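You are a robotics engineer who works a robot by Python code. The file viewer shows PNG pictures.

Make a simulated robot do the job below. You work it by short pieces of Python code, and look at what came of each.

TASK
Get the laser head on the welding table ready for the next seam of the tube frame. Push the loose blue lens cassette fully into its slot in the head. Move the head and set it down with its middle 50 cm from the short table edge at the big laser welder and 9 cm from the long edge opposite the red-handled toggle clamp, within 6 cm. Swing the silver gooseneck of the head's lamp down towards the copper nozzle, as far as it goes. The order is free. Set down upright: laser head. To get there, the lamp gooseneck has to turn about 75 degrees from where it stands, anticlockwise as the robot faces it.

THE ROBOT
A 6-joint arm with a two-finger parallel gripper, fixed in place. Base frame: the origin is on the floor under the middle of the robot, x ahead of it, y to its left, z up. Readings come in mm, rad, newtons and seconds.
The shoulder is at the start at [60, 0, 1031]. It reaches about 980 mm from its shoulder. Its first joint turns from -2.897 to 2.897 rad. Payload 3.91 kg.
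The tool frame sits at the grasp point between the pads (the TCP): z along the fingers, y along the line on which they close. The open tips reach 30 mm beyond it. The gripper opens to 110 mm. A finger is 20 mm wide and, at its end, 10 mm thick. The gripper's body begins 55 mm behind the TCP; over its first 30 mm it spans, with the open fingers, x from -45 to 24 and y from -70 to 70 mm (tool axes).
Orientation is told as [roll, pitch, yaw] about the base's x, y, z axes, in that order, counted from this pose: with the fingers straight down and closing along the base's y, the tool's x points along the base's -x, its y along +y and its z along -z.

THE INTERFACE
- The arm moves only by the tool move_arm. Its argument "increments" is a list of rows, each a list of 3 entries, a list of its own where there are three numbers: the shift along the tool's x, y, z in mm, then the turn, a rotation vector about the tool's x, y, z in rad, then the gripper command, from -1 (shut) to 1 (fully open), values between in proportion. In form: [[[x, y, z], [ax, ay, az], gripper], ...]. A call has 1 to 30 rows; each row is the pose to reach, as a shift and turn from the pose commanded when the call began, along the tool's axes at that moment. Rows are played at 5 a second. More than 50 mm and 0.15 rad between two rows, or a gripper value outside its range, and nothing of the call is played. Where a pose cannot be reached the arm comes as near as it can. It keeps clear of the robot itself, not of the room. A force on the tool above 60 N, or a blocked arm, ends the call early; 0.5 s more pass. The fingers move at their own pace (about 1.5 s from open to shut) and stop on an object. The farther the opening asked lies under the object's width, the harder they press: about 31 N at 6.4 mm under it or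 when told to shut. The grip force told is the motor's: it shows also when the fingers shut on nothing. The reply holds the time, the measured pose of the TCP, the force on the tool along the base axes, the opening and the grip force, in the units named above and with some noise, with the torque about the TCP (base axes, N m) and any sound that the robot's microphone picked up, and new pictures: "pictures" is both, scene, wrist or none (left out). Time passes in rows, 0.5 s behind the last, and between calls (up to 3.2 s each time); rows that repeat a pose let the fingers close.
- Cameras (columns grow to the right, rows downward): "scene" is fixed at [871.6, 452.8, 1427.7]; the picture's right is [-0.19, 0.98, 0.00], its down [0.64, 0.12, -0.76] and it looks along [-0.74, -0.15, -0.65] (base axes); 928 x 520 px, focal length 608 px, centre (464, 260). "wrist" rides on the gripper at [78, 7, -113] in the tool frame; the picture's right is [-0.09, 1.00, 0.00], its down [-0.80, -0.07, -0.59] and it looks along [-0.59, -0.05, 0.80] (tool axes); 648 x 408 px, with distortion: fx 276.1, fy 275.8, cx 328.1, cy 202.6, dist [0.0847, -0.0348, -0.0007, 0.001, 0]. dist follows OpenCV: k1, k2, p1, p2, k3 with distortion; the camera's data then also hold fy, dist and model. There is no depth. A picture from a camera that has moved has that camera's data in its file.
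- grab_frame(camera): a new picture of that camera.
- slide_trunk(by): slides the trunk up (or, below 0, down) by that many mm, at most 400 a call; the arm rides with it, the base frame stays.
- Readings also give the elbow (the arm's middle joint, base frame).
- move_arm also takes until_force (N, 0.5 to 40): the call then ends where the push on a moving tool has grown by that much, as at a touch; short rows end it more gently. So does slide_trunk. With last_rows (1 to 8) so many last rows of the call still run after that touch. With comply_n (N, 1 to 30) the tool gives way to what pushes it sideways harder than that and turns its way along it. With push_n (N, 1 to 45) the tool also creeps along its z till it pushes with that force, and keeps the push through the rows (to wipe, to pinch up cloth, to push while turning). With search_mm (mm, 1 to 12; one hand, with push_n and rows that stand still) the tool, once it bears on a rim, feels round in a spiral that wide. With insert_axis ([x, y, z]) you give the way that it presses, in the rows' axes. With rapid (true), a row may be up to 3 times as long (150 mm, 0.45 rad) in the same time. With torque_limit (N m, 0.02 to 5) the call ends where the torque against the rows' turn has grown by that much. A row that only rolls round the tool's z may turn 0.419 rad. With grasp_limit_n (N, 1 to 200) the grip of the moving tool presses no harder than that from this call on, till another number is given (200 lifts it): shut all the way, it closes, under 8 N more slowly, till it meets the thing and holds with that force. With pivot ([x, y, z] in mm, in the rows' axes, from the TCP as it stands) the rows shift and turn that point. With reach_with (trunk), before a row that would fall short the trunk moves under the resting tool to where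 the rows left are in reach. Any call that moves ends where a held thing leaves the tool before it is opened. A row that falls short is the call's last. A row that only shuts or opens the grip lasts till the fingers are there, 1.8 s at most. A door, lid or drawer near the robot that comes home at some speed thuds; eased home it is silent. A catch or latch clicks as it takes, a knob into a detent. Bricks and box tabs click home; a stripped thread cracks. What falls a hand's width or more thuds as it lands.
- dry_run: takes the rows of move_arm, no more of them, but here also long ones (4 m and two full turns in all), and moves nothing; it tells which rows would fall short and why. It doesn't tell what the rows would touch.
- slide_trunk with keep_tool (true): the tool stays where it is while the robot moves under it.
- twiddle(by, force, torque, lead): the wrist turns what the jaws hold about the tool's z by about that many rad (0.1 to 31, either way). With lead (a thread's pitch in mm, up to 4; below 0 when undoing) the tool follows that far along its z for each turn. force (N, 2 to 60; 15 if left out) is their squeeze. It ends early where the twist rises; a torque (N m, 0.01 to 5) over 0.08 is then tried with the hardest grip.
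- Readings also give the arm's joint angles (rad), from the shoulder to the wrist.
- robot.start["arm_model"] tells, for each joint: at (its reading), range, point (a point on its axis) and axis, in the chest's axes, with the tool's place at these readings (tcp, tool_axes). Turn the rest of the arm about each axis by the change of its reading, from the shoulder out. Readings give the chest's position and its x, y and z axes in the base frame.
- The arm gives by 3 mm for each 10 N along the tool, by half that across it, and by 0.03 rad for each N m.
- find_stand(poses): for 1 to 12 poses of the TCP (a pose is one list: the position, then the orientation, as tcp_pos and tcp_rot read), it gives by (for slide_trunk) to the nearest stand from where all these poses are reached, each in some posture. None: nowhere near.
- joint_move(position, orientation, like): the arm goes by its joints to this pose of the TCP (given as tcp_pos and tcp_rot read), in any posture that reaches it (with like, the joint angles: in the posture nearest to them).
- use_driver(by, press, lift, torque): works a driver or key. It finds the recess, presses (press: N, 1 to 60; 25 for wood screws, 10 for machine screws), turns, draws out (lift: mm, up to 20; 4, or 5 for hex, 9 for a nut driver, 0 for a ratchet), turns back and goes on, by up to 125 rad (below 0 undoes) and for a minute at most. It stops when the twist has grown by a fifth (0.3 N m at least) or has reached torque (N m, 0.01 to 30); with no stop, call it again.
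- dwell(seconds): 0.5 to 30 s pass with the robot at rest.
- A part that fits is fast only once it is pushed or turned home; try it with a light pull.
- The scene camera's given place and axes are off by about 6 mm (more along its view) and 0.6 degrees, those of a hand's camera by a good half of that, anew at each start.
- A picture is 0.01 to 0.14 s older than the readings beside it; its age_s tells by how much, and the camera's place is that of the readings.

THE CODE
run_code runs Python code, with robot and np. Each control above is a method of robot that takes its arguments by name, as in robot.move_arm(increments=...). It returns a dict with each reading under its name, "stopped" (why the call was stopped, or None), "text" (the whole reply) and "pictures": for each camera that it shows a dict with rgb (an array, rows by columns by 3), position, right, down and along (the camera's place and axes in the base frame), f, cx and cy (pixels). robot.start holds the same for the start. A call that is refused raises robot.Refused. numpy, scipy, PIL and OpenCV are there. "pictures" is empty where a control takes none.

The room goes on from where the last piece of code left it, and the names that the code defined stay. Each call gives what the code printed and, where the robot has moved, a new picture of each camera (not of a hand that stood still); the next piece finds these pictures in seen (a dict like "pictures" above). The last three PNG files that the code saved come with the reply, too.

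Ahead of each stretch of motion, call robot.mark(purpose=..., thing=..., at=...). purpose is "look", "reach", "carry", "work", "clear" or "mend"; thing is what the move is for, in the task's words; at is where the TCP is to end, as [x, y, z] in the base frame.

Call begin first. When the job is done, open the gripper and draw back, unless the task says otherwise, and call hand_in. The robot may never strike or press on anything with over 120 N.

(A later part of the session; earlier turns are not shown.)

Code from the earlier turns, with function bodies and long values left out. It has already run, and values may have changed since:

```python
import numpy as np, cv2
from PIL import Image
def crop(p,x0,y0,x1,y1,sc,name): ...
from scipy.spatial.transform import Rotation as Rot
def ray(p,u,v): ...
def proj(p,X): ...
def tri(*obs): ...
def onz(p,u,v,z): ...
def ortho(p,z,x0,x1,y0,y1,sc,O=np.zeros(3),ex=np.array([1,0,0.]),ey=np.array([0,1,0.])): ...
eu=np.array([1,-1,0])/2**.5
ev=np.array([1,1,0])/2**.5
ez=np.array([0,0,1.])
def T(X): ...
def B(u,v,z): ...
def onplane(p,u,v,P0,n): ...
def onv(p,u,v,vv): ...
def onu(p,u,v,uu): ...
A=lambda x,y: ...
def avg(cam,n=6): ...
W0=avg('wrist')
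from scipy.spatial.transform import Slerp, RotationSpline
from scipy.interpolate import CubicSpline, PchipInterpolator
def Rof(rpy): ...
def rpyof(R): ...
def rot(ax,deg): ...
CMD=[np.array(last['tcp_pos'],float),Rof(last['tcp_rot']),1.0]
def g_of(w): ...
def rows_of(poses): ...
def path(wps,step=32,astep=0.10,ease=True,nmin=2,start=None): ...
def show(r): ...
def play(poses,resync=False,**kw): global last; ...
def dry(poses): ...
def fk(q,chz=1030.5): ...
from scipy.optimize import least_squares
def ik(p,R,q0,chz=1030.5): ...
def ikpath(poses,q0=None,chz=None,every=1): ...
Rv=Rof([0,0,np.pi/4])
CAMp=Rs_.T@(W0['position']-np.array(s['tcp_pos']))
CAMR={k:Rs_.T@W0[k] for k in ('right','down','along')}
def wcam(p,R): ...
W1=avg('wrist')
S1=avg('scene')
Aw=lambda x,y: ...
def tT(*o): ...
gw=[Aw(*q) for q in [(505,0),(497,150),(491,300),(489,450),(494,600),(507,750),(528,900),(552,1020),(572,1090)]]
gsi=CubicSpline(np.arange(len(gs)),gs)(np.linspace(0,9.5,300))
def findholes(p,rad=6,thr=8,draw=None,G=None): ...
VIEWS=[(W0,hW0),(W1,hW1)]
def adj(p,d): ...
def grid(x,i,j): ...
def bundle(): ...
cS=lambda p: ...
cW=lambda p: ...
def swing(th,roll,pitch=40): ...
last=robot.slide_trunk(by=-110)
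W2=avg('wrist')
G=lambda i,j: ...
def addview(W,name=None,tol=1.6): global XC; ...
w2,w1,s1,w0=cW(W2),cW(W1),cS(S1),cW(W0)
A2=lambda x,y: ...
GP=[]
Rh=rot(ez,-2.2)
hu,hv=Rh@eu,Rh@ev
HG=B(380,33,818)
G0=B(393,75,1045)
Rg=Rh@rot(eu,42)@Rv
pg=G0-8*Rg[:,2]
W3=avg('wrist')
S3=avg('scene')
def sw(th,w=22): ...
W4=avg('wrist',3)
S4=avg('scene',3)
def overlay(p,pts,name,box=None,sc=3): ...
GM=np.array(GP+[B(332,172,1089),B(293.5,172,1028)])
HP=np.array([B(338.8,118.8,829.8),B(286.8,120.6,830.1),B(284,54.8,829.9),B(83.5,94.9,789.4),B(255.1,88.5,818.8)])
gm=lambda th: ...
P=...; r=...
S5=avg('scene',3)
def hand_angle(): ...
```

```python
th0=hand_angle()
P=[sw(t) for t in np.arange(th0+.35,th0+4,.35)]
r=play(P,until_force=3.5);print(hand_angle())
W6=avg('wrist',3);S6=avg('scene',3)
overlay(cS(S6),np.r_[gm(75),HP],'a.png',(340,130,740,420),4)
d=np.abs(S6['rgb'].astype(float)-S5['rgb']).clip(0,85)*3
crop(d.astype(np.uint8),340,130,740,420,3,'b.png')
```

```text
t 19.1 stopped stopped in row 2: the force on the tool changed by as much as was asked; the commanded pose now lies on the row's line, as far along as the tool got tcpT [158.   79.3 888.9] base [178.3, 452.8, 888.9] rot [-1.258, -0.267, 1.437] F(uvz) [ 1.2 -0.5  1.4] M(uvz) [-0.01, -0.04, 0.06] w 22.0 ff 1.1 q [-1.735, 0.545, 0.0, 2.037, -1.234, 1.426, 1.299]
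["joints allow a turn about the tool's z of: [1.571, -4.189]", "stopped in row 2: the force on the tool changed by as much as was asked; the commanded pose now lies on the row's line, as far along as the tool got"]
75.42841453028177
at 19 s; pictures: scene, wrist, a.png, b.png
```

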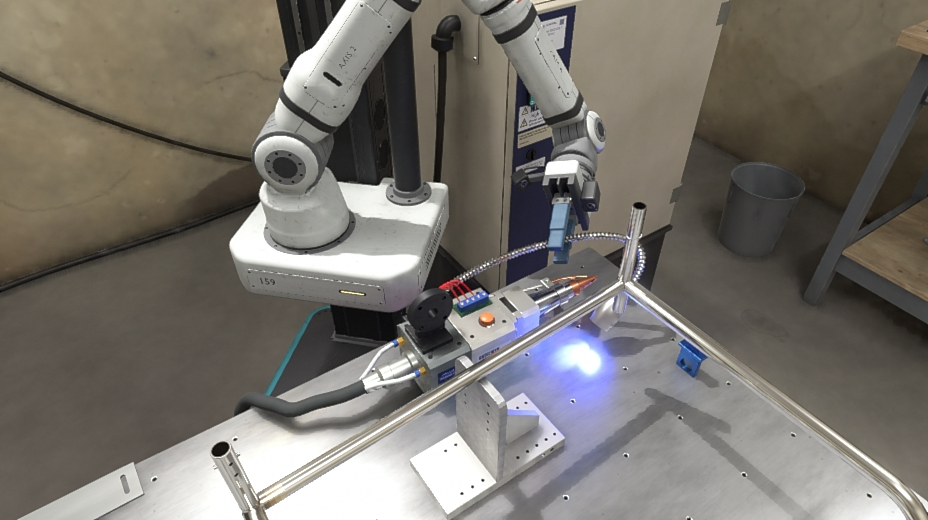

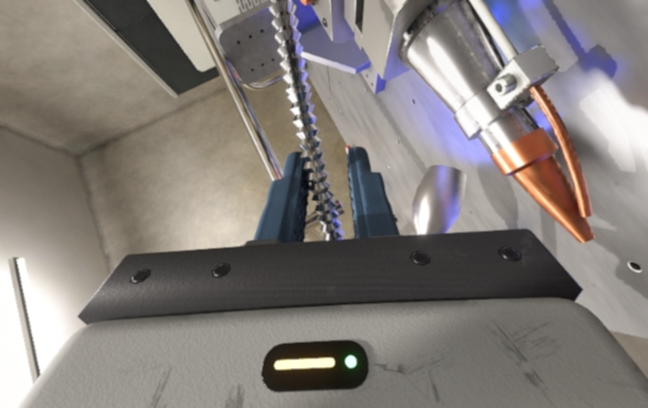

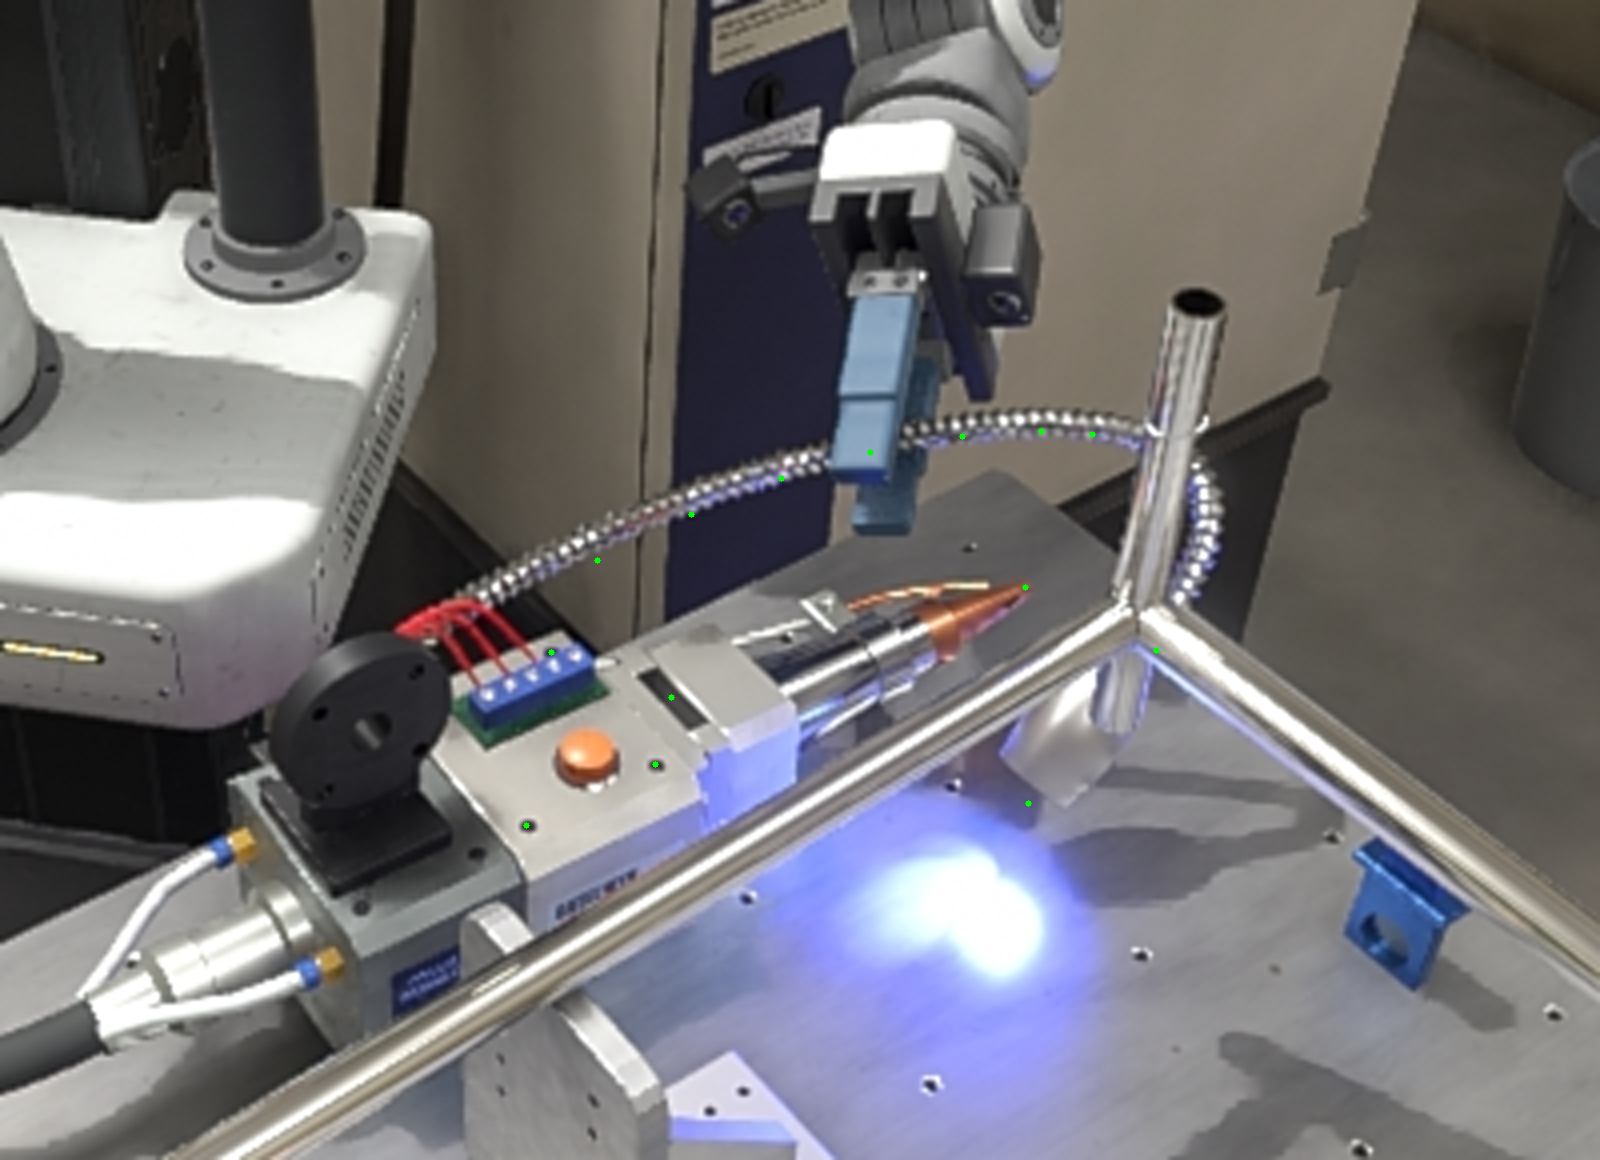

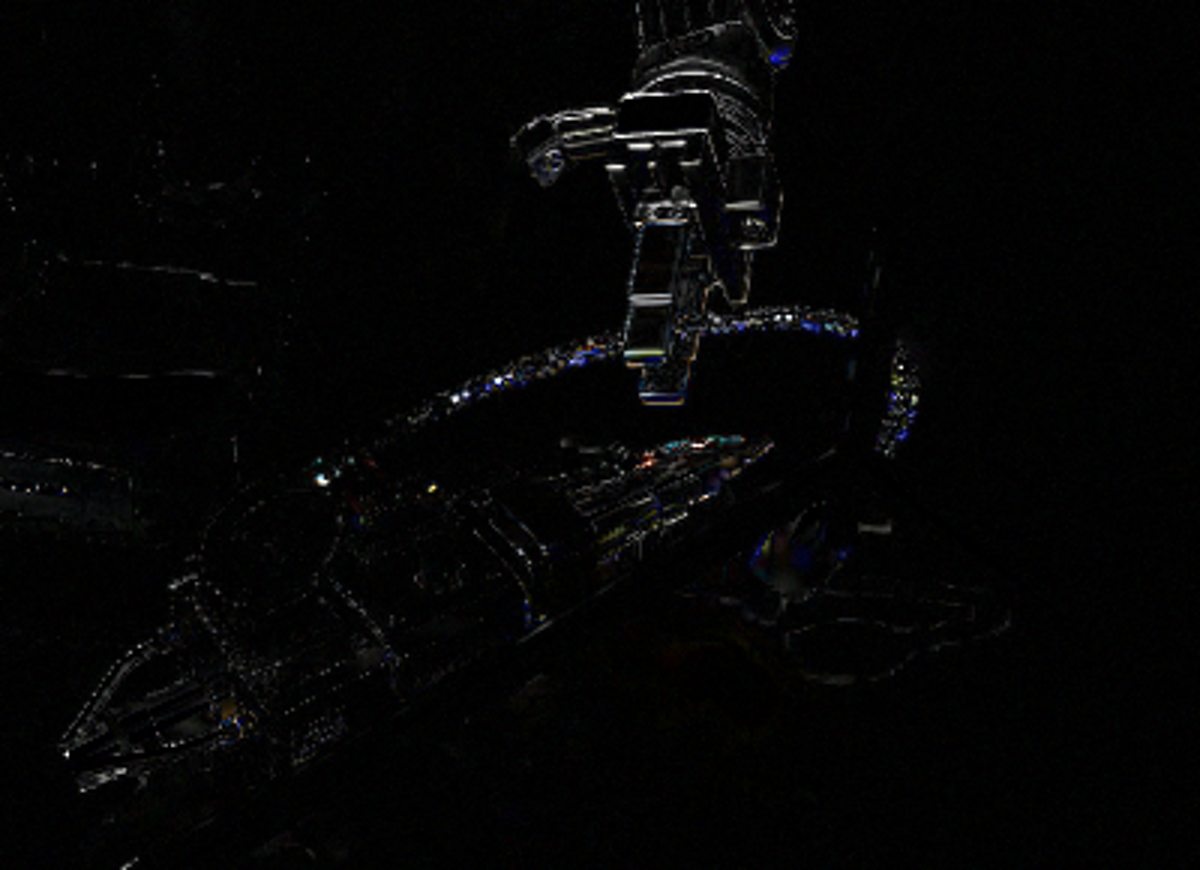

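```python
addview(W3);addview(W4)
w0,w1,w2,w3,w4,w6=[cW(w) for w in (W0,W1,W2,W3,W4,W6)];s6=cS(S6)
R3=lambda x,y:((1944-x)/3,(900-y)/3)
print('post top',tT((w3,*R3(234,305)),(s6,639.3,205.6)))
print('post bottom',tT((w3,*R3(328,780)),(s6,619,310),(w1,*Aw(1197,497))))
cur=CubicSpline(np.arange(8),[A(*q) for q in [(480,594),(560,553),(640,519),(720,490),(800,464),(920,432),(1020,420),(1110,427)]])(np.linspace(0,7,800))
def f(x):
    hg=B(x[0],33,x[1]);pp=proj(s6,hg+(GM-hg)@rot(hv,-x[2]).T)
    return np.r_[[np.linalg.norm(cur-p,axis=1).min() for p in pp[:7]],(pp[8]-A(1035,780))*.5,(x[0]-380)/2]
o=least_squares(f,[380,822,75],diff_step=1e-3);print(o.x,o.fun)
ims=[]
for p,hw in ((w1,25),(w2,25),(w3,36),(w4,36),(s6,25)):
    u,v=proj(p,B(78,283,780)).astype(int);print(u-hw,v-hw,600/(2*hw))
    ims.append(np.array(Image.fromarray(p['rgb']).crop((u-hw,v-hw,u+hw,v+hw)).resize((600,600),Image.BICUBIC)))
Image.fromarray(np.vstack([np.hstack(ims[:3]),np.hstack(ims[3:]+[ims[0]*0])])).save('a.png')
```

```text
[((0, 4), [-1.3, -0.4]), ((0, 6), [-1.3, -0.1]), ((1, 4), [-1.9, -0.1]), ((2, 3), [-1.5, -0.7]), ((2, 4), [-1.5, -0.6]), ((3, 3), [-1.5, -0.2]), ((3, 4), [-1.3, -0.5]), ((4, 3), [-1.1, -0.6]), ((5, 4), [-0.8, -0.5]), ((5, 6), [-1.2, -0.3]), ((6, 2), [-1.7, -0.7]), ((7, 2), [-1.7, -0.5]), ((7, 3), [-1.4, -0.5]), ((7, 4), [-0.9, -0.4]), ((8, 3), [-1.8, -0.4]), ((8, 6), [-1.7, -1.2]), ((9, 3), [-1.7, -0.7]), ((9, 4), [-1.6, -0.4])]
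cost 30.792959742395087 194 
 [4.7284, -3.442, 3.4927, -0.0006, -2.6525, -0.4871, -7.2204, 0.0048, -0.0031, 0.0047, 0.285, -0.2465, 1.3636, -0.0007, -0.0008, 0.0025] 
 [1.3947, 1.0847, 1.6927, 0.0023, 2.6602, 1.9927, 1.5665, 0.002, 0.0024, 0.0018, 1.4784, 1.4943, 1.5502, 0.0013, 0.0021, 0.0011]
[((0, 4), [-0.7, 0.4]), ((0, 5), [-1.0, 0.6]), ((1, 4), [-1.2, 0.0]), ((2, 2), [-0.9, 0.8]), ((2, 3), [-0.6, 0.4]), ((2, 4), [-0.7, 0.3]), ((2, 5), [-0.1, -0.1]), ((3, 3), [-0.4, 0.2]), ((3, 4), [0.1, -0.2]), ((3, 5), [-0.1, 0.1]), ((4, 4), [0.7, 0.6]), ((5, 5), [3.1, 2.3]), ((6, 3), [-0.2, 0.1]), ((6, 4), [-0.2, -0.4]), ((7, 4), [-0.6, -0.1]), ((7, 5), [-0.8, -0.3]), ((8, 4), [-0.4, -0.3])]
cost 39.14978370430377 232 
 [4.7569, -3.3743, 4.3539, -0.0012, -3.0571, -1.0664, -7.7675, 0.005, -0.0027, 0.0051, 0.2864, 0.0939, 0.7105, -0.0014, -0.0008, 0.0025] 
 [1.0349, 1.0662, 1.1588, 0.002, 2.4098, 1.8741, 1.2365, 0.002, 0.0023, 0.0016, 1.2524, 1.0277, 1.3331, 0.0011, 0.002, 0.001]
post top (array([ 183.7,  220.7, 1040. ]), [[0.6, 0.4], [-0.2, 0.5]])
post bottom (array([178.7, 220.4, 872.5]), [[0.6, 0.0], [-0.7, 0.7], [0.4, 0.4]])
[377.6 823.8  74.8] [ 2.6  0.3  1.1  1.1  0.2  0.1  0.4 -1.5  1.8 -1.2]
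438 65 12.0
451 111 12.0
543 -34 8.333333333333334
544 67 8.333333333333334
666 329 12.0
at 19 s; pictures: a.png
```

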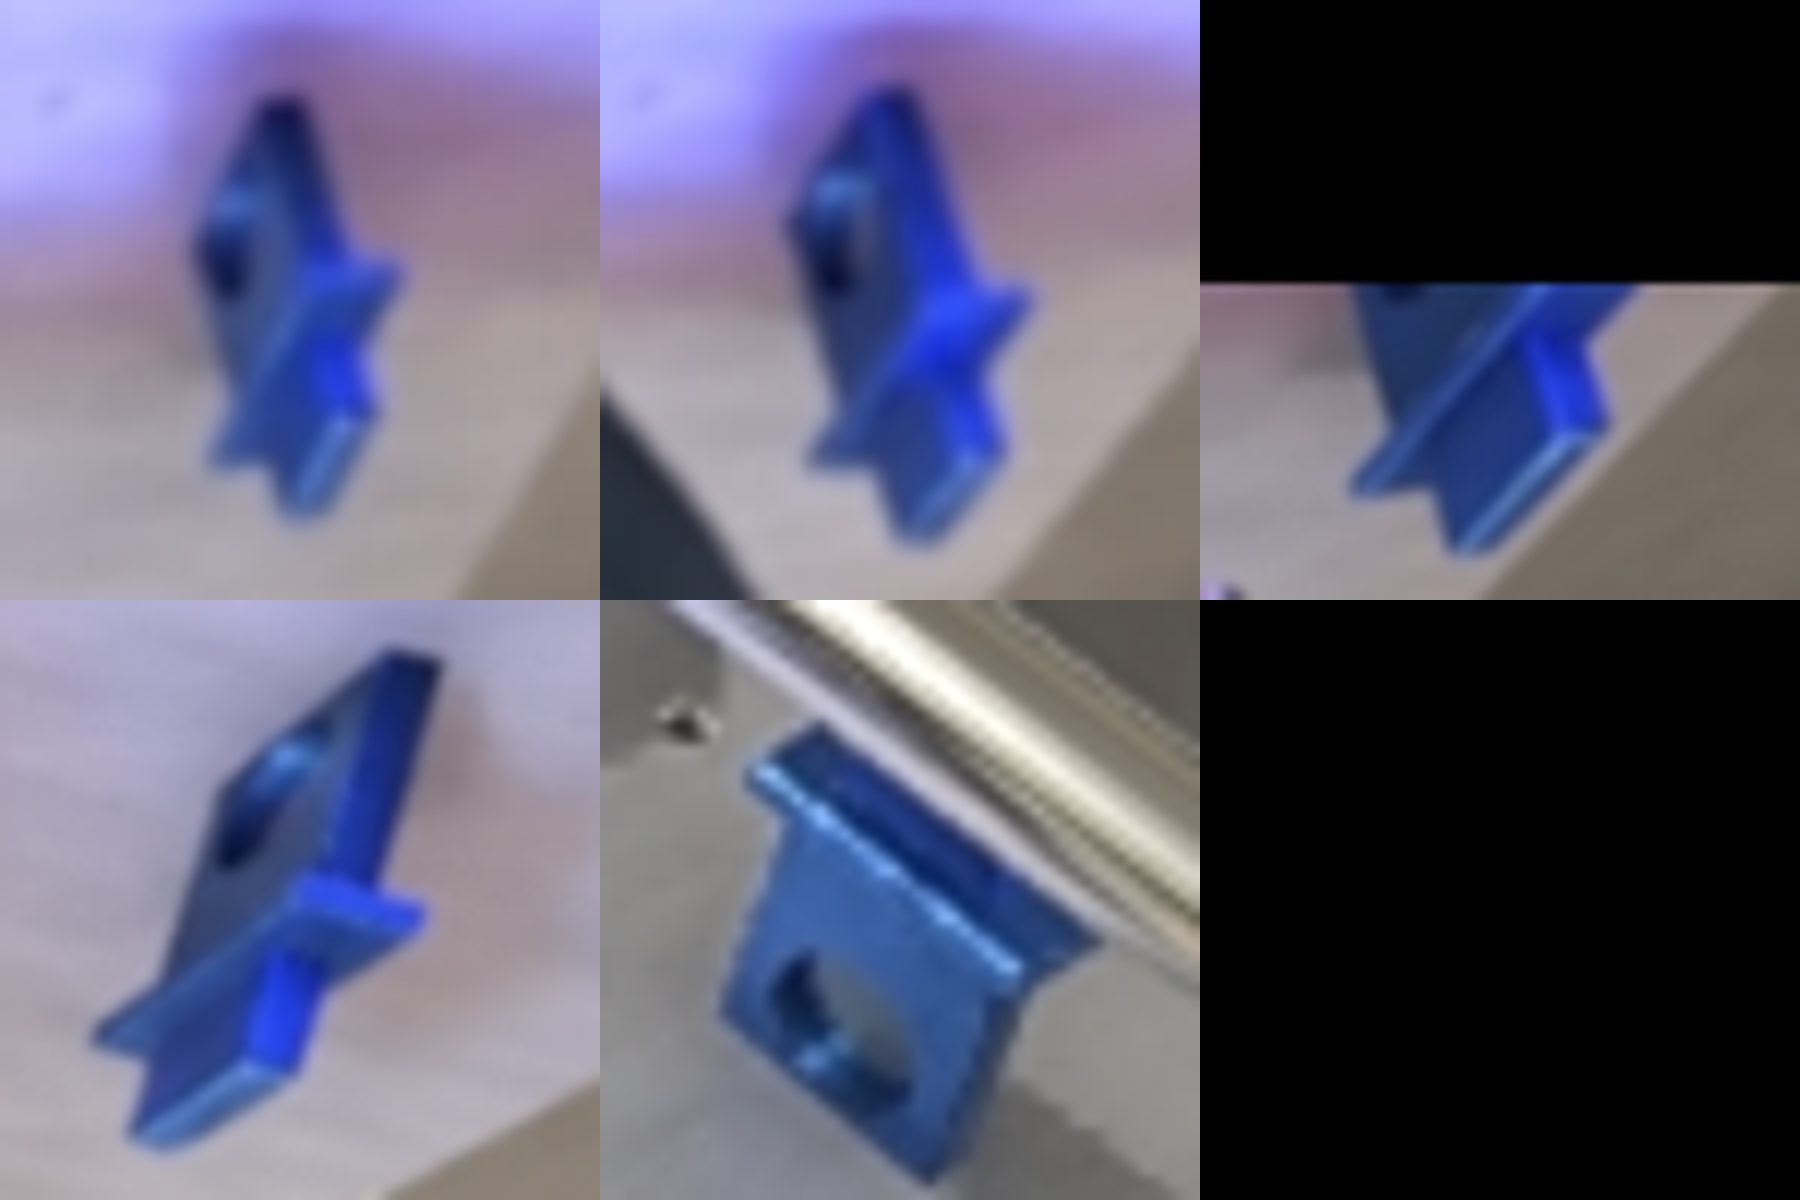

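```python
HG=B(378,33,824)
c1=lambda x,y:(W1,438+x/12,65+y/12);c2=lambda x,y:(W2,451+(x-600)/12,111+y/12);c3=lambda x,y:(W3,543+(x-1200)*.12,-34+y*.12);c4=lambda x,y:(W4,544+x*.12,67+(y-600)*.12);c5=lambda x,y:(S6,666+(x-600)/12,329+(y-600)/12)
cal=lambda p:cW(p) if 'dist' in p else cS(p)
OBS={('b',1,-1):[c1(265,97),c2(870,90),c4(390,650),c5(722,1015)],('b',-1,-1):[c1(303,95),c2(910,87),c4(443,660)],('b',1,1):[c1(195,245),c2(787,215),c4(218,795),c5(930,1188)],
('c',-1,-1):[c1(406,268),c2(1033,297),c4(425,922),c5(820,722)],('c',1,1):[c1(212,468),c2(807,468),c3(1352,497),c4(93,1045),c5(1022,968)],('c',1,-1):[c5(752,765),c4(300,900)],('c',-1,1):[c5(1100,935)],
('t',-1,-1):[c1(380,410),c2(1006,455),c3(1610,428),c4(298,1075)],('t',1,1):[c1(285,520),c2(900,545),c3(1452,558),c4(130,1143)]}
def cpt(x,k,a,b):
    t,w,h={'b':(x[4],x[5],0),'c':x[6:9],'t':x[9:12]}[k]
    return B(x[0],x[1],x[2]+h)+rot(ez,x[3])@(a*t/2*eu+b*w/2*ev)
def fitc():
    return least_squares(lambda x:np.concatenate([proj(cal(p),cpt(x,*k))-[u,v] for k,l in OBS.items() for p,u,v in l]),[78,283,749,0,8,32,16,40,50,6,24,65])
o=fitc();CX=o.x;print(CX,np.abs(o.fun).max())
pc=B(CX[0],CX[1],CX[2]+CX[8]+31)
for tilt in (0,):
    q=ik(pc,rot(ez,CX[3])@Rv,[-1.27,.9,0,1.1,0,1.1,.48],921);pts=fk(q,921)[2];print(q,T(pts))
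    seg=np.linspace(pts[5],pts[4],50);print(np.linalg.norm(seg-B(183.7,220.7,1040),axis=1)[::4])
```

```text
[ 80.9 283.5 751.7  -0.5   6.2  31.4  14.4  39.6  42.4   5.3  23.3  62. ] 1.2884426637215256
[-1.3  0.9  0.   1.1 -0.   1.1  0.5] [[ 395.2 -325.1  761.1]
 [ 395.2 -325.   921.1]
 [ 352.7 -243.   997.7]
 [ 242.9  -30.1 1147.4]
 [ 186.1   79.6 1133.4]
 [  80.9  283.5 1030.1]
 [  80.9  283.5  960.1]]
[120.9 104.9  90.8  79.6  72.6  71.   75.2  84.4  97.1 112.1 128.7 146.3
 164.6]
at 19 s; pictures: none, as the robot has not moved
```

```python
p,R,_=CMD
Rc=rot(ez,CX[3])@Rv
mid=Slerp([0,1],Rot.from_matrix([R,Rc]))
pa=p-42*R[:,2]+[0,0,3]
Pa=path([(pa,R,g_of(34))],step=22,ease=False,nmin=3)
robot.mark(purpose='clear',thing='silver gooseneck',at=pa.tolist())
ppre=B(CX[0],CX[1],872)
Pb=path([(B(100,45,950),mid(.4).as_matrix(),g_of(34)),(B(72,140,975),mid(.85).as_matrix(),g_of(34)),(B(72,240,940),Rc,g_of(34)),(ppre,Rc,g_of(34))],start=Pa[-1],step=34,astep=.11)
print(len(Pa),len(Pb));ikpath(Pb,every=2)
dry(Pa+Pb)
```

```text
3 18
0 [125.7  49.8 908.2] [-1.82, 0.52, -0.0, 1.99, -1.13, 1.48, 1.25] wrist [-18.8 -79.1 975.6] elbow [   3.2  222.7 1250.2]
2 [114.   42.2 926. ] [-1.81, 0.45, -0.0, 1.93, -0.99, 1.42, 1.18] wrist [ -24.3  -72.  1025.2] elbow [  10.5  199.5 1265.9]
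4 [103.6  42.4 943.7] [-1.77, 0.38, 0.0, 1.86, -0.82, 1.36, 1.08] wrist [ -20.2  -51.5 1077.4] elbow [  22.9  179.8 1278.2]
6 [ 95.4  53.2 956.8] [-1.7, 0.35, -0.0, 1.78, -0.65, 1.3, 0.99] wrist [  -6.7  -18.4 1119.5] elbow [  37.2  169.8 1284.3]
8 [ 84.6  85.7 968.3] [-1.6, 0.37, 0.0, 1.65, -0.46, 1.26, 0.85] wrist [  10.4   37.5 1153.2] elbow [  54.8  178.4 1280.8]
10 [ 74.  129.8 974.7] [-1.49, 0.43, 0.0, 1.49, -0.25, 1.26, 0.72] wrist [  32.5  104.8 1173.9] elbow [  77.2  201.1 1268.1]
12 [ 69.2 189.3 964.1] [-1.38, 0.56, -0.0, 1.3, -0.1, 1.28, 0.6] wrist [  51.9  179.3 1168.2] elbow [ 105.9  240.  1239.6]
14 [ 73.2 249.  932.2] [-1.3, 0.72, -0.0, 1.12, -0.0, 1.3, 0.52] wrist [  73.3  248.9 1137.2] elbow [ 139.   279.5 1198. ]
16 [ 79.2 279.2 883.7] [-1.27, 0.82, 0.0, 1.06, -0.0, 1.26, 0.49] wrist [  79.2  279.1 1088.7] elbow [ 155.2  302.8 1166.6]
17 [ 80.9 283.5 872. ] [-1.26, 0.84, 0.0, 1.06, -0.0, 1.24, 0.48] wrist [  80.9  283.5 1077. ] elbow [ 158.1  306.5 1160.8]
every row is in reach
at 19 s; pictures: scene, wrist
```

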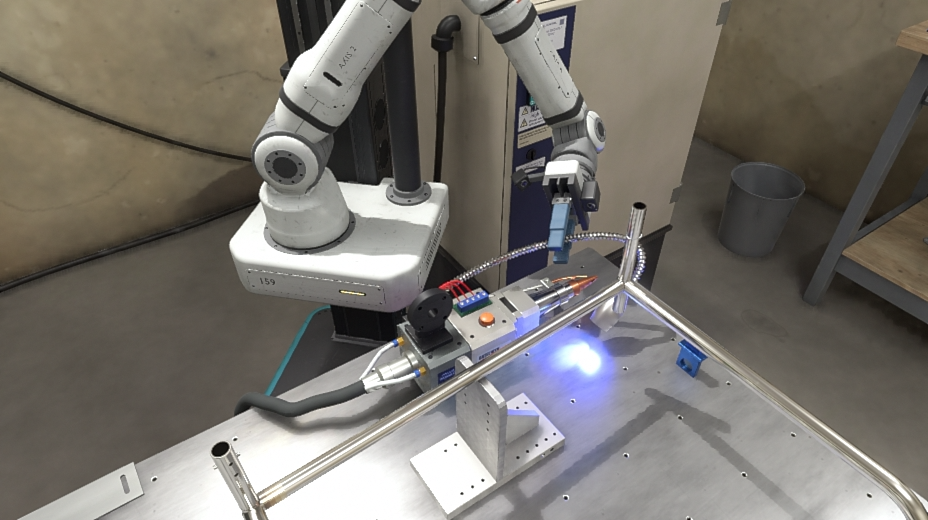

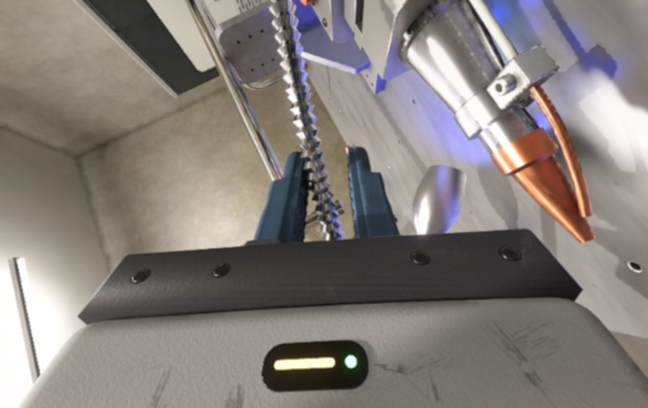

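```python
def boxd(X,lo,hi): return np.linalg.norm(np.maximum(0,np.maximum(np.array(lo)-X,X-np.array(hi))),axis=1)
def handd(pose,pts):
    p,R,g=pose;X=(pts-p)@R;h=(g+1)*55/2
    b=[([-11,h,-55],[11,h+15,30]),([-11,-h-15,-55],[11,-h,30]),([-24,-max(62,h+15),-115],[24,max(62,h+15),-55]),([-45,-20,-105],[0,20,-55]),([-40,-40,-240],[40,40,-110]),([0,-15,-135],[98,28,-95])]
    return min(boxd(X,*k).min() for k in b)
GM2=np.r_[[B(380,33,824)],GM[:7],[B(375,145,1122),B(355,165,1114)],GM[7:]]
GN=CubicSpline(np.arange(len(GM2)),HG+(GM2-HG)@rot(hv,-75).T)(np.linspace(0,len(GM2)-1,150))
FR=np.r_[np.linspace(B(178.7,220.4,872),B(183.7,220.7,1040),30),np.linspace(B(180,221,919),B(658,243,921),80),np.linspace(B(180,221,919),B(175,560,905),50),np.linspace(B(656,243,880),B(664,245,1014),30)]
pa=p-52*R[:,2]+[0,0,3]
Pa=path([(pa,R,g_of(34))],step=22,ease=False,nmin=3)
Pb=path([(B(98,42,950),mid(.4).as_matrix(),g_of(34)),(B(72,140,975),mid(.85).as_matrix(),g_of(34)),(B(72,240,940),Rc,g_of(34)),(ppre,Rc,g_of(34))],start=Pa[-1],step=34,astep=.11)
dg=np.array([handd(x,GN)-6 for x in Pb]);df=np.array([handd(x,FR)-10 for x in Pb]);print(dg,df)
if dg.min()>8 and df.min()>15:
    robot.mark(purpose='clear',thing='silver gooseneck',at=pa.tolist());play(Pa)
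    robot.mark(purpose='reach',thing='blue lens cassette',at=B(CX[0],CX[1],827).tolist());play(Pb)
    W7=avg('wrist');S7=avg('scene')
    allc=lambda x:np.array([cpt(x,k,a,b) for k in 'bct' for a in (1,-1) for b in (1,-1)])
    overlay(cW(W7),allc(CX),'a.png',(270,60,390,180),10)
    overlay(cS(S7),np.r_[GN[::10],HP],'b.png',(340,130,800,420),3)
```

```text
[26.8 32.9 39.7 45.3 49.4 51.4 50.9 48.1 43.8 41.3 39.8 39.8 42.  52.6
 63.8 74.  81.2 72.3] [143.1 146.8 150.1 151.4 151.1 149.9 144.6 134.  120.4 105.9  84.4  64.8
  48.   42.   37.3  39.   33.9  27.5]
t 20.0 stopped None tcpT [120.7  43.5 908.2] base [126.6, 453.9, 908.2] rot [-1.255, -0.274, 1.437] F(uvz) [-0.3  0.3  0.6] M(uvz) [-0.01, -0.01, -0.02] w 33.9 ff 0.1 q [-1.841, 0.525, 0.0, 1.993, -1.143, 1.499, 1.269]
["joints allow a turn about the tool's z of: [1.745, -4.189]"]
t 24.0 stopped None tcpT [ 81.  283.9 871.1] base [268.5, 652.0, 871.1] rot [0.004, 0.001, 0.777] F(uvz) [ 0.5 -0.6  0.6] M(uvz) [-0.01, -0.01, -0.02] w 33.9 ff 0.1 q [-1.26, 0.834, 0.0, 1.07, 0.005, 1.236, 0.482]
["joints allow a turn about the tool's z of: [2.443, -3.491]"]
at 24 s; pictures: scene, wrist, a.png, b.png
```

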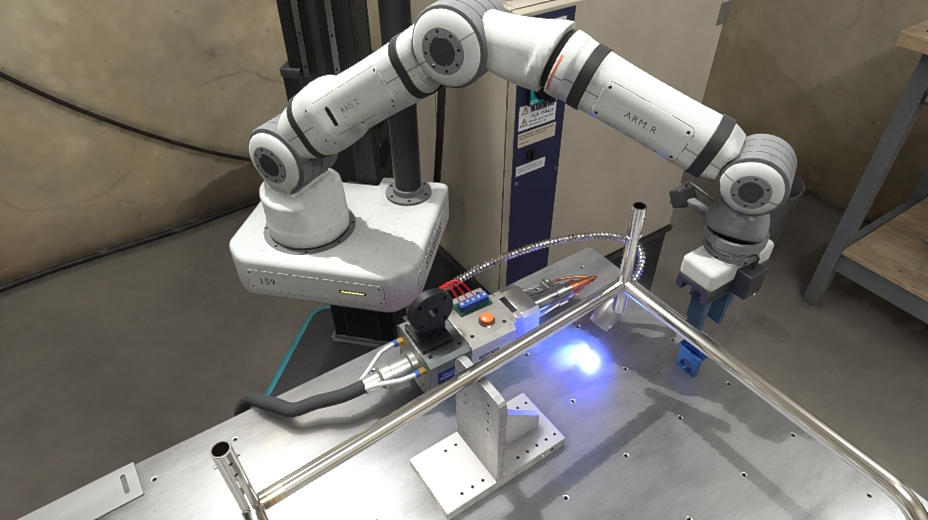

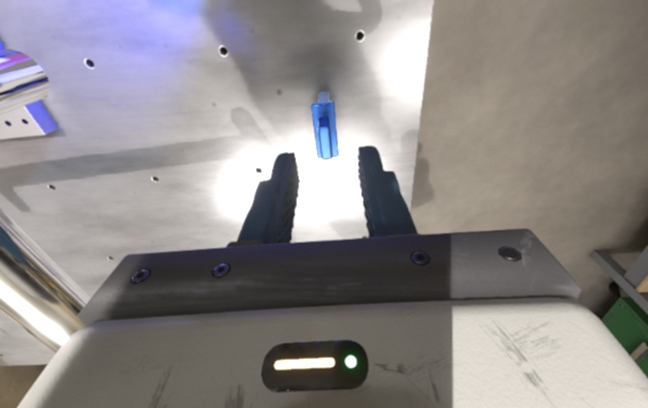

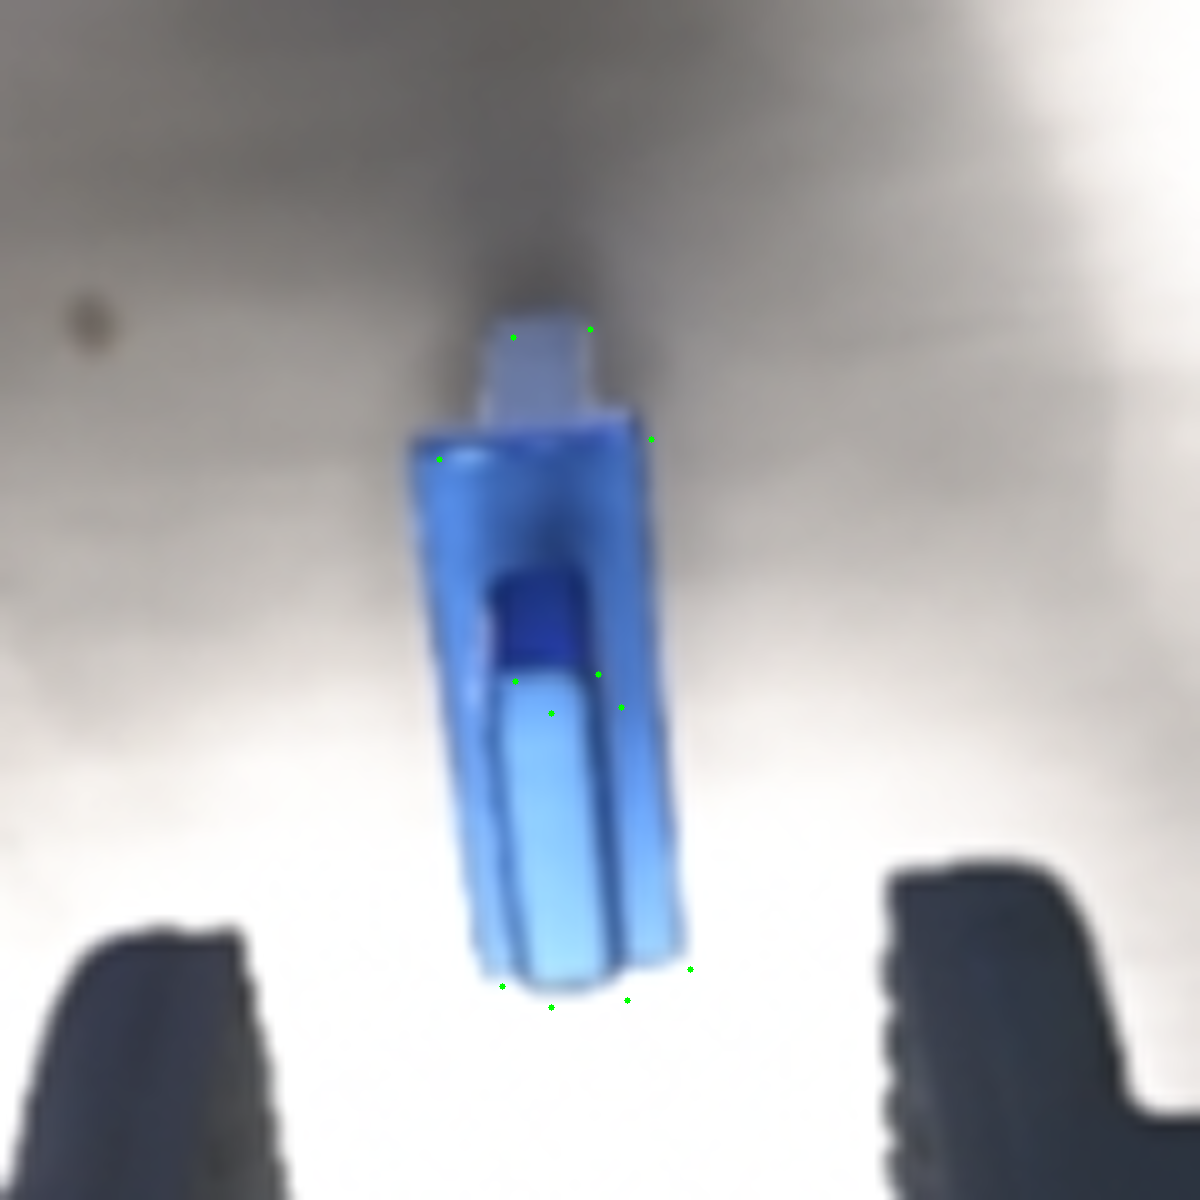

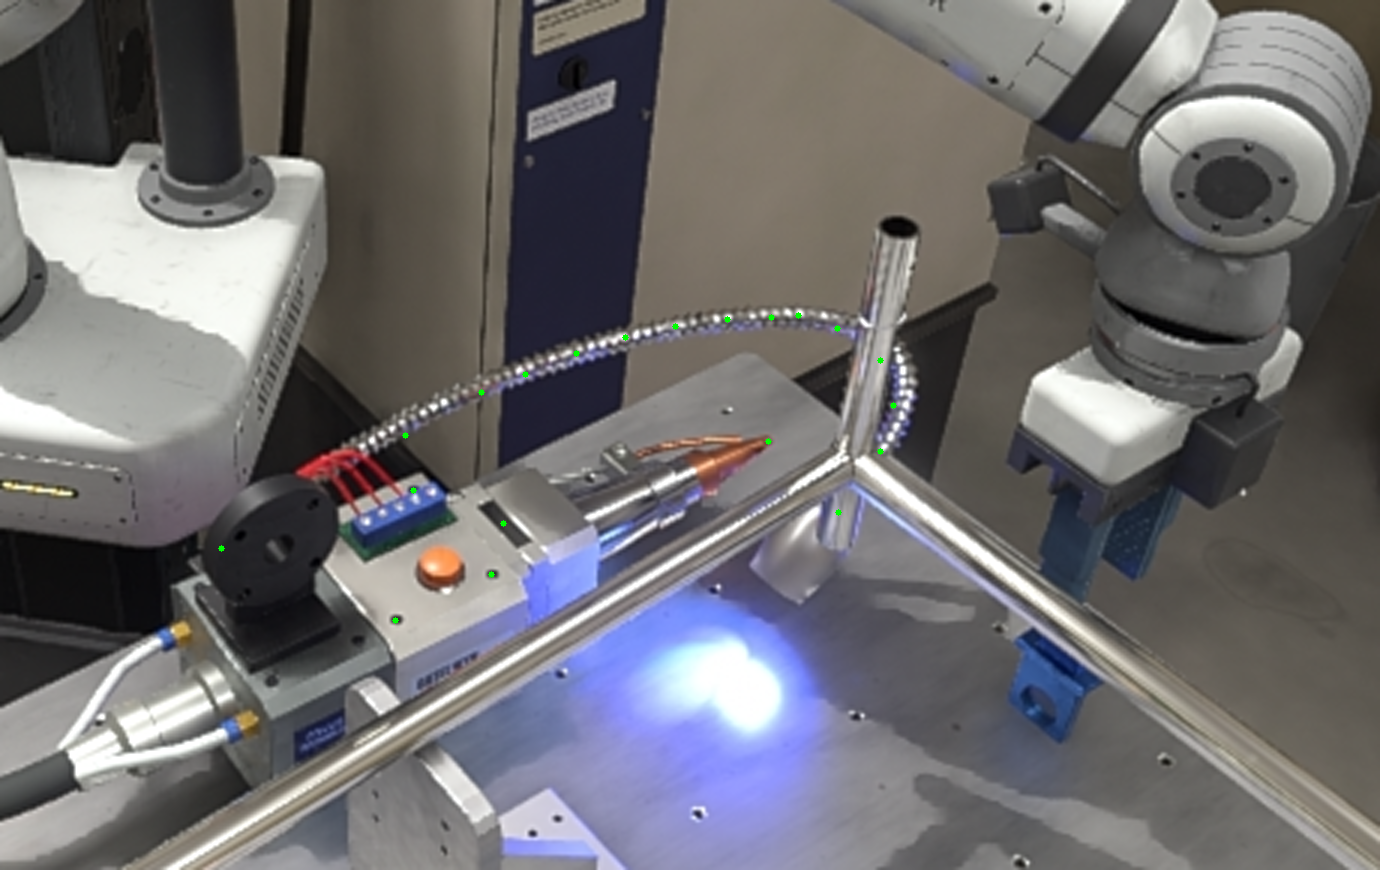

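```python
def darkc(p,u,v,r=5):
    g=cv2.cvtColor(p['rgb'],cv2.COLOR_RGB2GRAY).astype(float);u=int(u);v=int(v);w=g[v-r:v+r+1,u-r:u+r+1]
    ww=np.clip((w.min()+np.median(w))/2-w,0,None);yy,xx=np.mgrid[v-r:v+r+1,u-r:u+r+1];return (ww*xx).sum()/ww.sum()+.5,(ww*yy).sum()/ww.sum()+.5
h7=[(i,j,*darkc(W7,*proj(cW(W7),G(i,j)))) for i,j in [(0,2),(1,2),(2,2),(1,3),(2,3),(3,3),(3,4)]]
print([np.round(np.array(x[2:])-proj(cW(W7),G(*x[:2])),1) for x in h7])
VIEWS.append((W7,h7));XC=bundle()
c7=lambda x,y:(W7,270+x/10,60+y/10)
for k,xy in {('b',1,-1):(484,320),('b',-1,-1):(587,312),('c',1,-1):(410,447),('c',-1,-1):(640,425),('c',1,1):(478,980),('c',-1,1):(688,960),('t',-1,-1):(598,662),('t',1,-1):(490,670),('t',1,1):(522,997),('t',-1,1):(625,988)}.items(): OBS.setdefault(k,[]).append(c7(*xy))
o=fitc();CX=o.x;print(CX,np.abs(o.fun).max())
def toolcam():
    c=dict(W0);c['position']=CAMp
    for k in CAMR:c[k]=CAMR[k]
    return cW(c)
tc=toolcam();print(CAMp,[onz(tc,u,v,30) for u,v in [(294.2,152.8),(358.7,147.5)]])
```

```text
[array([-1.2, -1.9]), array([-2., -2.]), array([-2.6, -1.7]), array([-1.5, -0.4]), array([-2. , -0.5]), array([-2.9, -0.8]), array([-1.8, -0. ])]
cost 43.38778392438232 252 
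 [5.3903, -3.3579, 5.4336, -0.0006, -3.0881, -1.4991, -8.8552, 0.005, -0.0032, 0.0047, 0.0192, 1.3795, 0.9148, -0.0009, -0.0005, 0.002] 
 [0.9015, 0.7524, 0.8712, 0.0013, 2.1895, 1.7985, 0.9518, 0.002, 0.0021, 0.0012, 1.0114, 0.7202, 0.9574, 0.0011, 0.0014, 0.0008]
[ 81.8 283.1 753.3  -0.1   6.7  31.8  15.1  39.5  42.4   6.5  22.8  62. ] 1.5106311177609655
[  78.7    7.8 -113.1] [array([  8.1, -17.8,  30. ]), array([ 8.1, 18.8, 30. ])]
at 24 s; pictures: none, as the robot has not moved
```

```python
Rc=rot(ez,CX[3])@Rv;pgc=B(82.2,283,829)
robot.mark(purpose='reach',thing='blue lens cassette',at=pgc.tolist())
P=path([(pgc,Rc,g_of(22))],step=14)+[(pgc,Rc,g_of(14)),(pgc,Rc,-1),(pgc,Rc,-1)]
r=play(P)
W8=avg('wrist');S8=avg('scene')
overlay(cW(W8),allc(CX),'a.png',(270,90,390,210),10)
overlay(cS(S8),allc(CX),'b.png',(640,290,760,400),9)
```

```text
t 26.4 stopped None tcpT [ 81.1 281.1 829.1] base [266.6, 649.9, 829.1] rot [0.005, 0.001, 0.785] F(uvz) [-0.6 -0.4 -0.2] M(uvz) [-0.01, -0.01, 0.0] w 6.7 ff 30.7 q [-1.262, 0.864, 0.0, 1.131, 0.005, 1.145, 0.473]
['mean force: [-0.21, -0.17, -0.07]', "joints allow a turn about the tool's z of: [2.443, -3.491]"]
at 26 s; pictures: scene, wrist, a.png, b.png
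```

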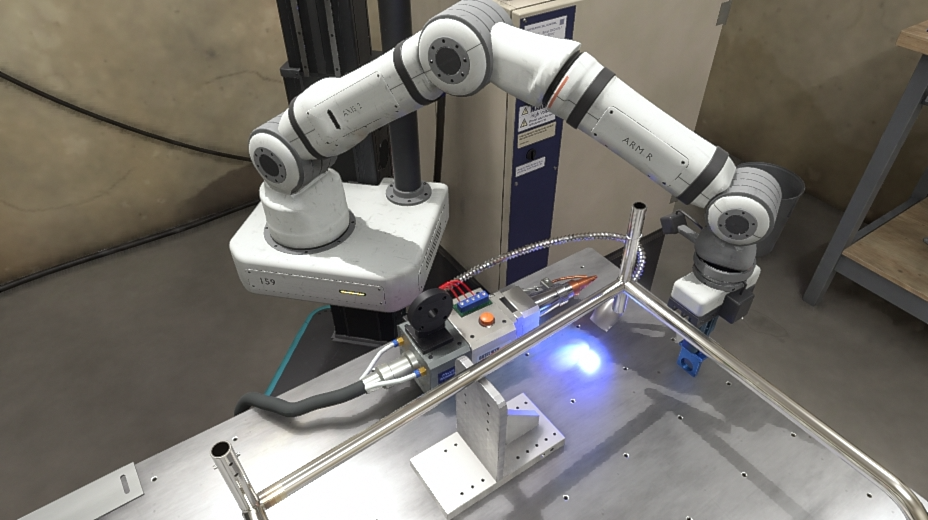

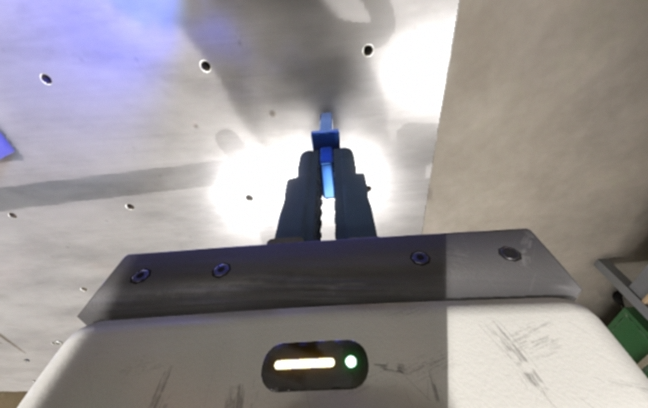

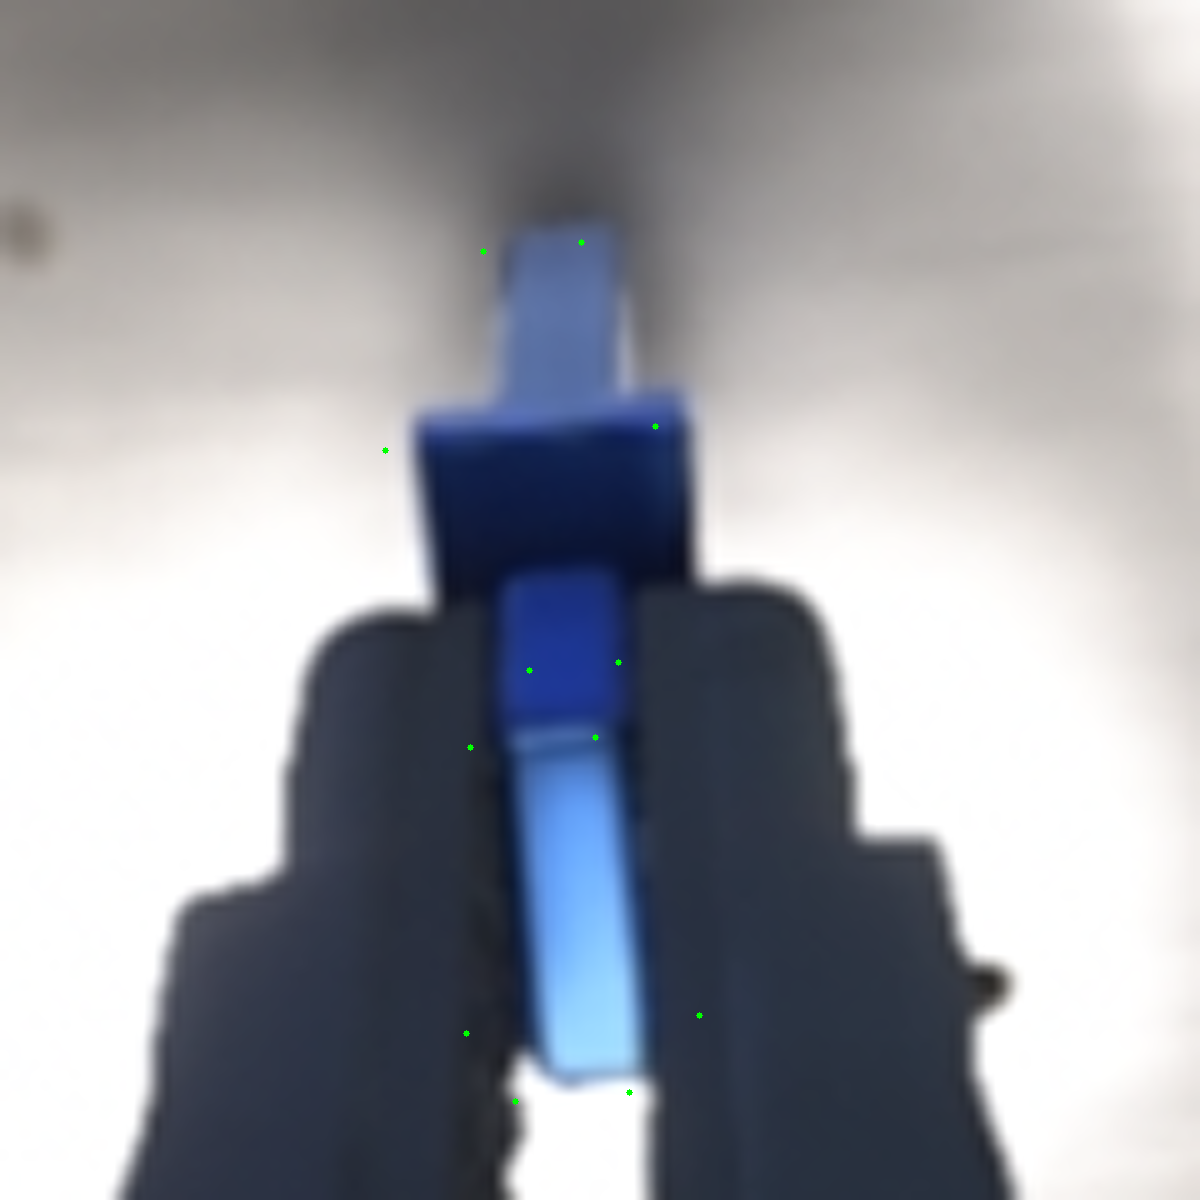

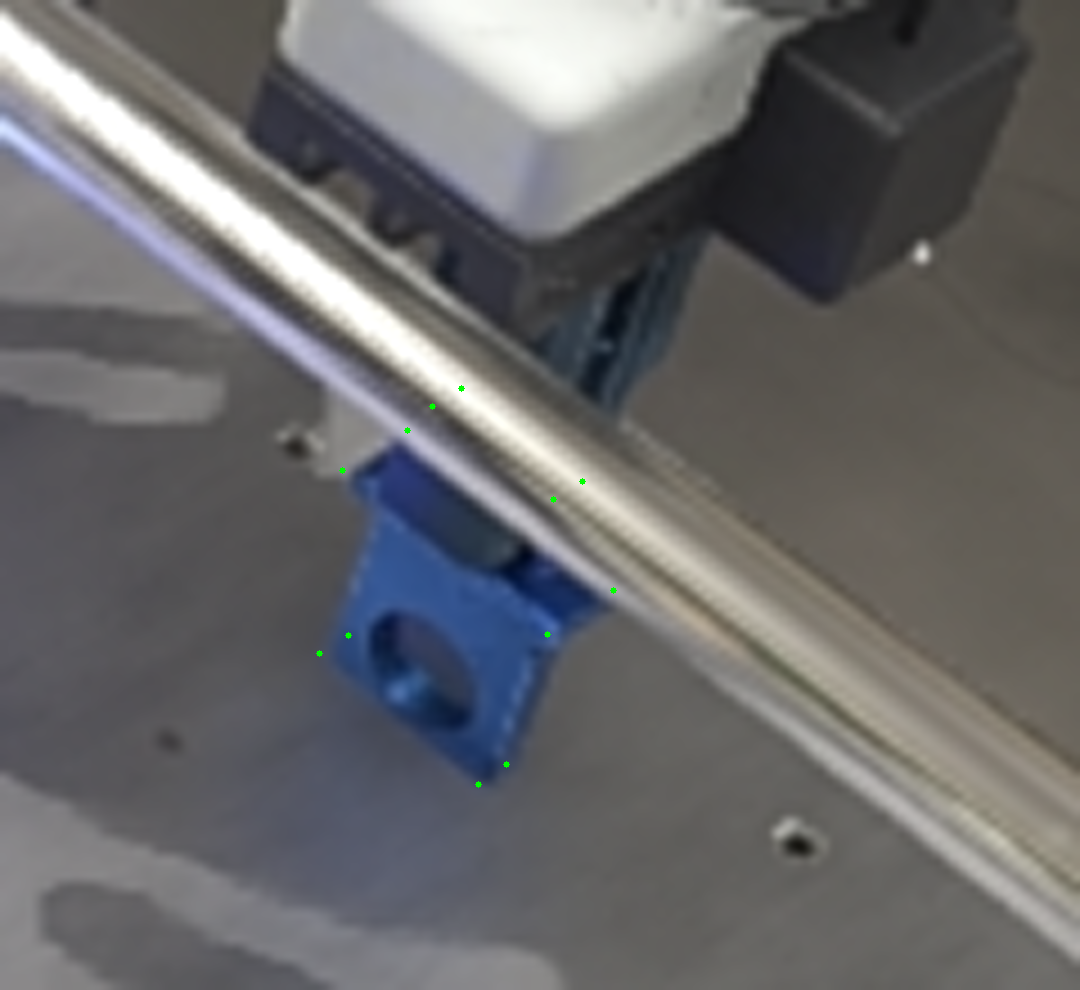

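```python
h8=[(i,j,*darkc(W8,*proj(cW(W8),G(i,j)),7)) for i,j in [(0,2),(1,2),(2,2),(1,3),(2,3),(3,3)]]
VIEWS.append((W8,h8));XC=bundle()
w0,w1,w2,s1=cW(W0),cW(W1),cW(W2),cS(S1)
SL,e=tri((w2,*A2(822,373)),(s1,508,304.5),(w0,324.2,227));print(T(SL),e)
Rs=Rh@Rv;ph=SL+[0,0,78.5+18]
P=path([(B(77,276,925),Rc,-1),(B(80,190,1003),Rc,-1),(B(160,105,1008),Rs,-1),(B(246,90,968),Rs,-1),(ph,Rs,-1)],step=34)
def casd(pose,pts):
    p,R,g=pose;return boxd((pts-p)@R,[-21,-8,15],[21,8,80]).min()
dg=np.array([min(handd(x,GN),casd(x,GN))-6 for x in P]);df=np.array([handd(x,FR)-10 for x in P]);print(len(P),dg,df)
if dg.min()>8 and df.min()>15:
    robot.mark(purpose='carry',thing='blue lens cassette',at=ph.tolist());play(P)
    W9=avg('wrist');S9=avg('scene')
    crop(W9,270,50,390,170,10,'a.png');crop(S9,450,220,570,340,10,'b.png')
```

```text
cost 47.582840304381406 270 
 [5.7335, -3.5607, 5.9321, 0.0001, -2.9671, -1.7402, -9.3061, 0.0051, -0.0037, 0.0042, -0.5175, 2.0037, 0.869, -0.0005, 0.0003, 0.0016] 
 [0.9086, 0.6983, 0.8518, 0.0012, 2.1539, 1.8029, 0.917, 0.002, 0.0021, 0.0012, 0.9771, 0.675, 0.9016, 0.001, 0.0012, 0.0008]
[256.   89.  821.7] [[-0.6, -0.2], [0.1, -0.4], [0.3, -0.1]]
17 [44.9 64.6 74.8 72.  60.5 43.1 31.3 23.8 18.4 18.4 22.3 24.3 20.2 11.8
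  4.7  5.3  5.4] [24.6 25.4 40.5 43.1 40.5 41.1 40.4 33.1 34.3 46.4 58.5 72.6 75.4 82.9
 87.1 86.  86.3]
at 26 s; pictures: none, as the robot has not moved
```

```python
P=path([(B(77,276,925),Rc,-1),(B(80,190,1003),Rc,-1),(B(160,112,1008),Rs,-1),(B(246,97,968),Rs,-1),(ph,Rs,-1)],step=34)
dg=np.array([min(handd(x,GN),casd(x,GN))-6 for x in P]);df=np.array([handd(x,FR)-10 for x in P]);print(len(P),dg,df)
robot.mark(purpose='carry',thing='blue lens cassette',at=ph.tolist());play(P)
W9=avg('wrist');S9=avg('scene')
crop(W9,270,50,390,170,10,'a.png');crop(S9,450,220,570,340,10,'b.png')
```

```text
16 [45.5 66.4 74.5 71.2 55.9 38.3 28.4 21.6 17.6 21.2 24.4 21.7 17.4  8.3
  6.1  5.4] [24.6 25.8 42.8 43.1 40.2 42.  38.9 30.  41.5 48.  63.5 65.7 73.8 83.7
 85.1 86.3]
t 30.2 stopped None tcpT [256.4  88.2 917.4] base [254.2, 389.6, 917.4] rot [0.008, -0.001, 0.747] F(uvz) [-0.1 -0.6  0.5] M(uvz) [0.01, -0.05, -0.01] w 6.7 ff 30.9 q [-1.103, 0.185, 0.0, 2.007, 0.009, 0.946, 0.351]
["joints allow a turn about the tool's z of: [2.618, -3.316]"]
at 30 s; pictures: scene, wrist, a.png, b.png
```

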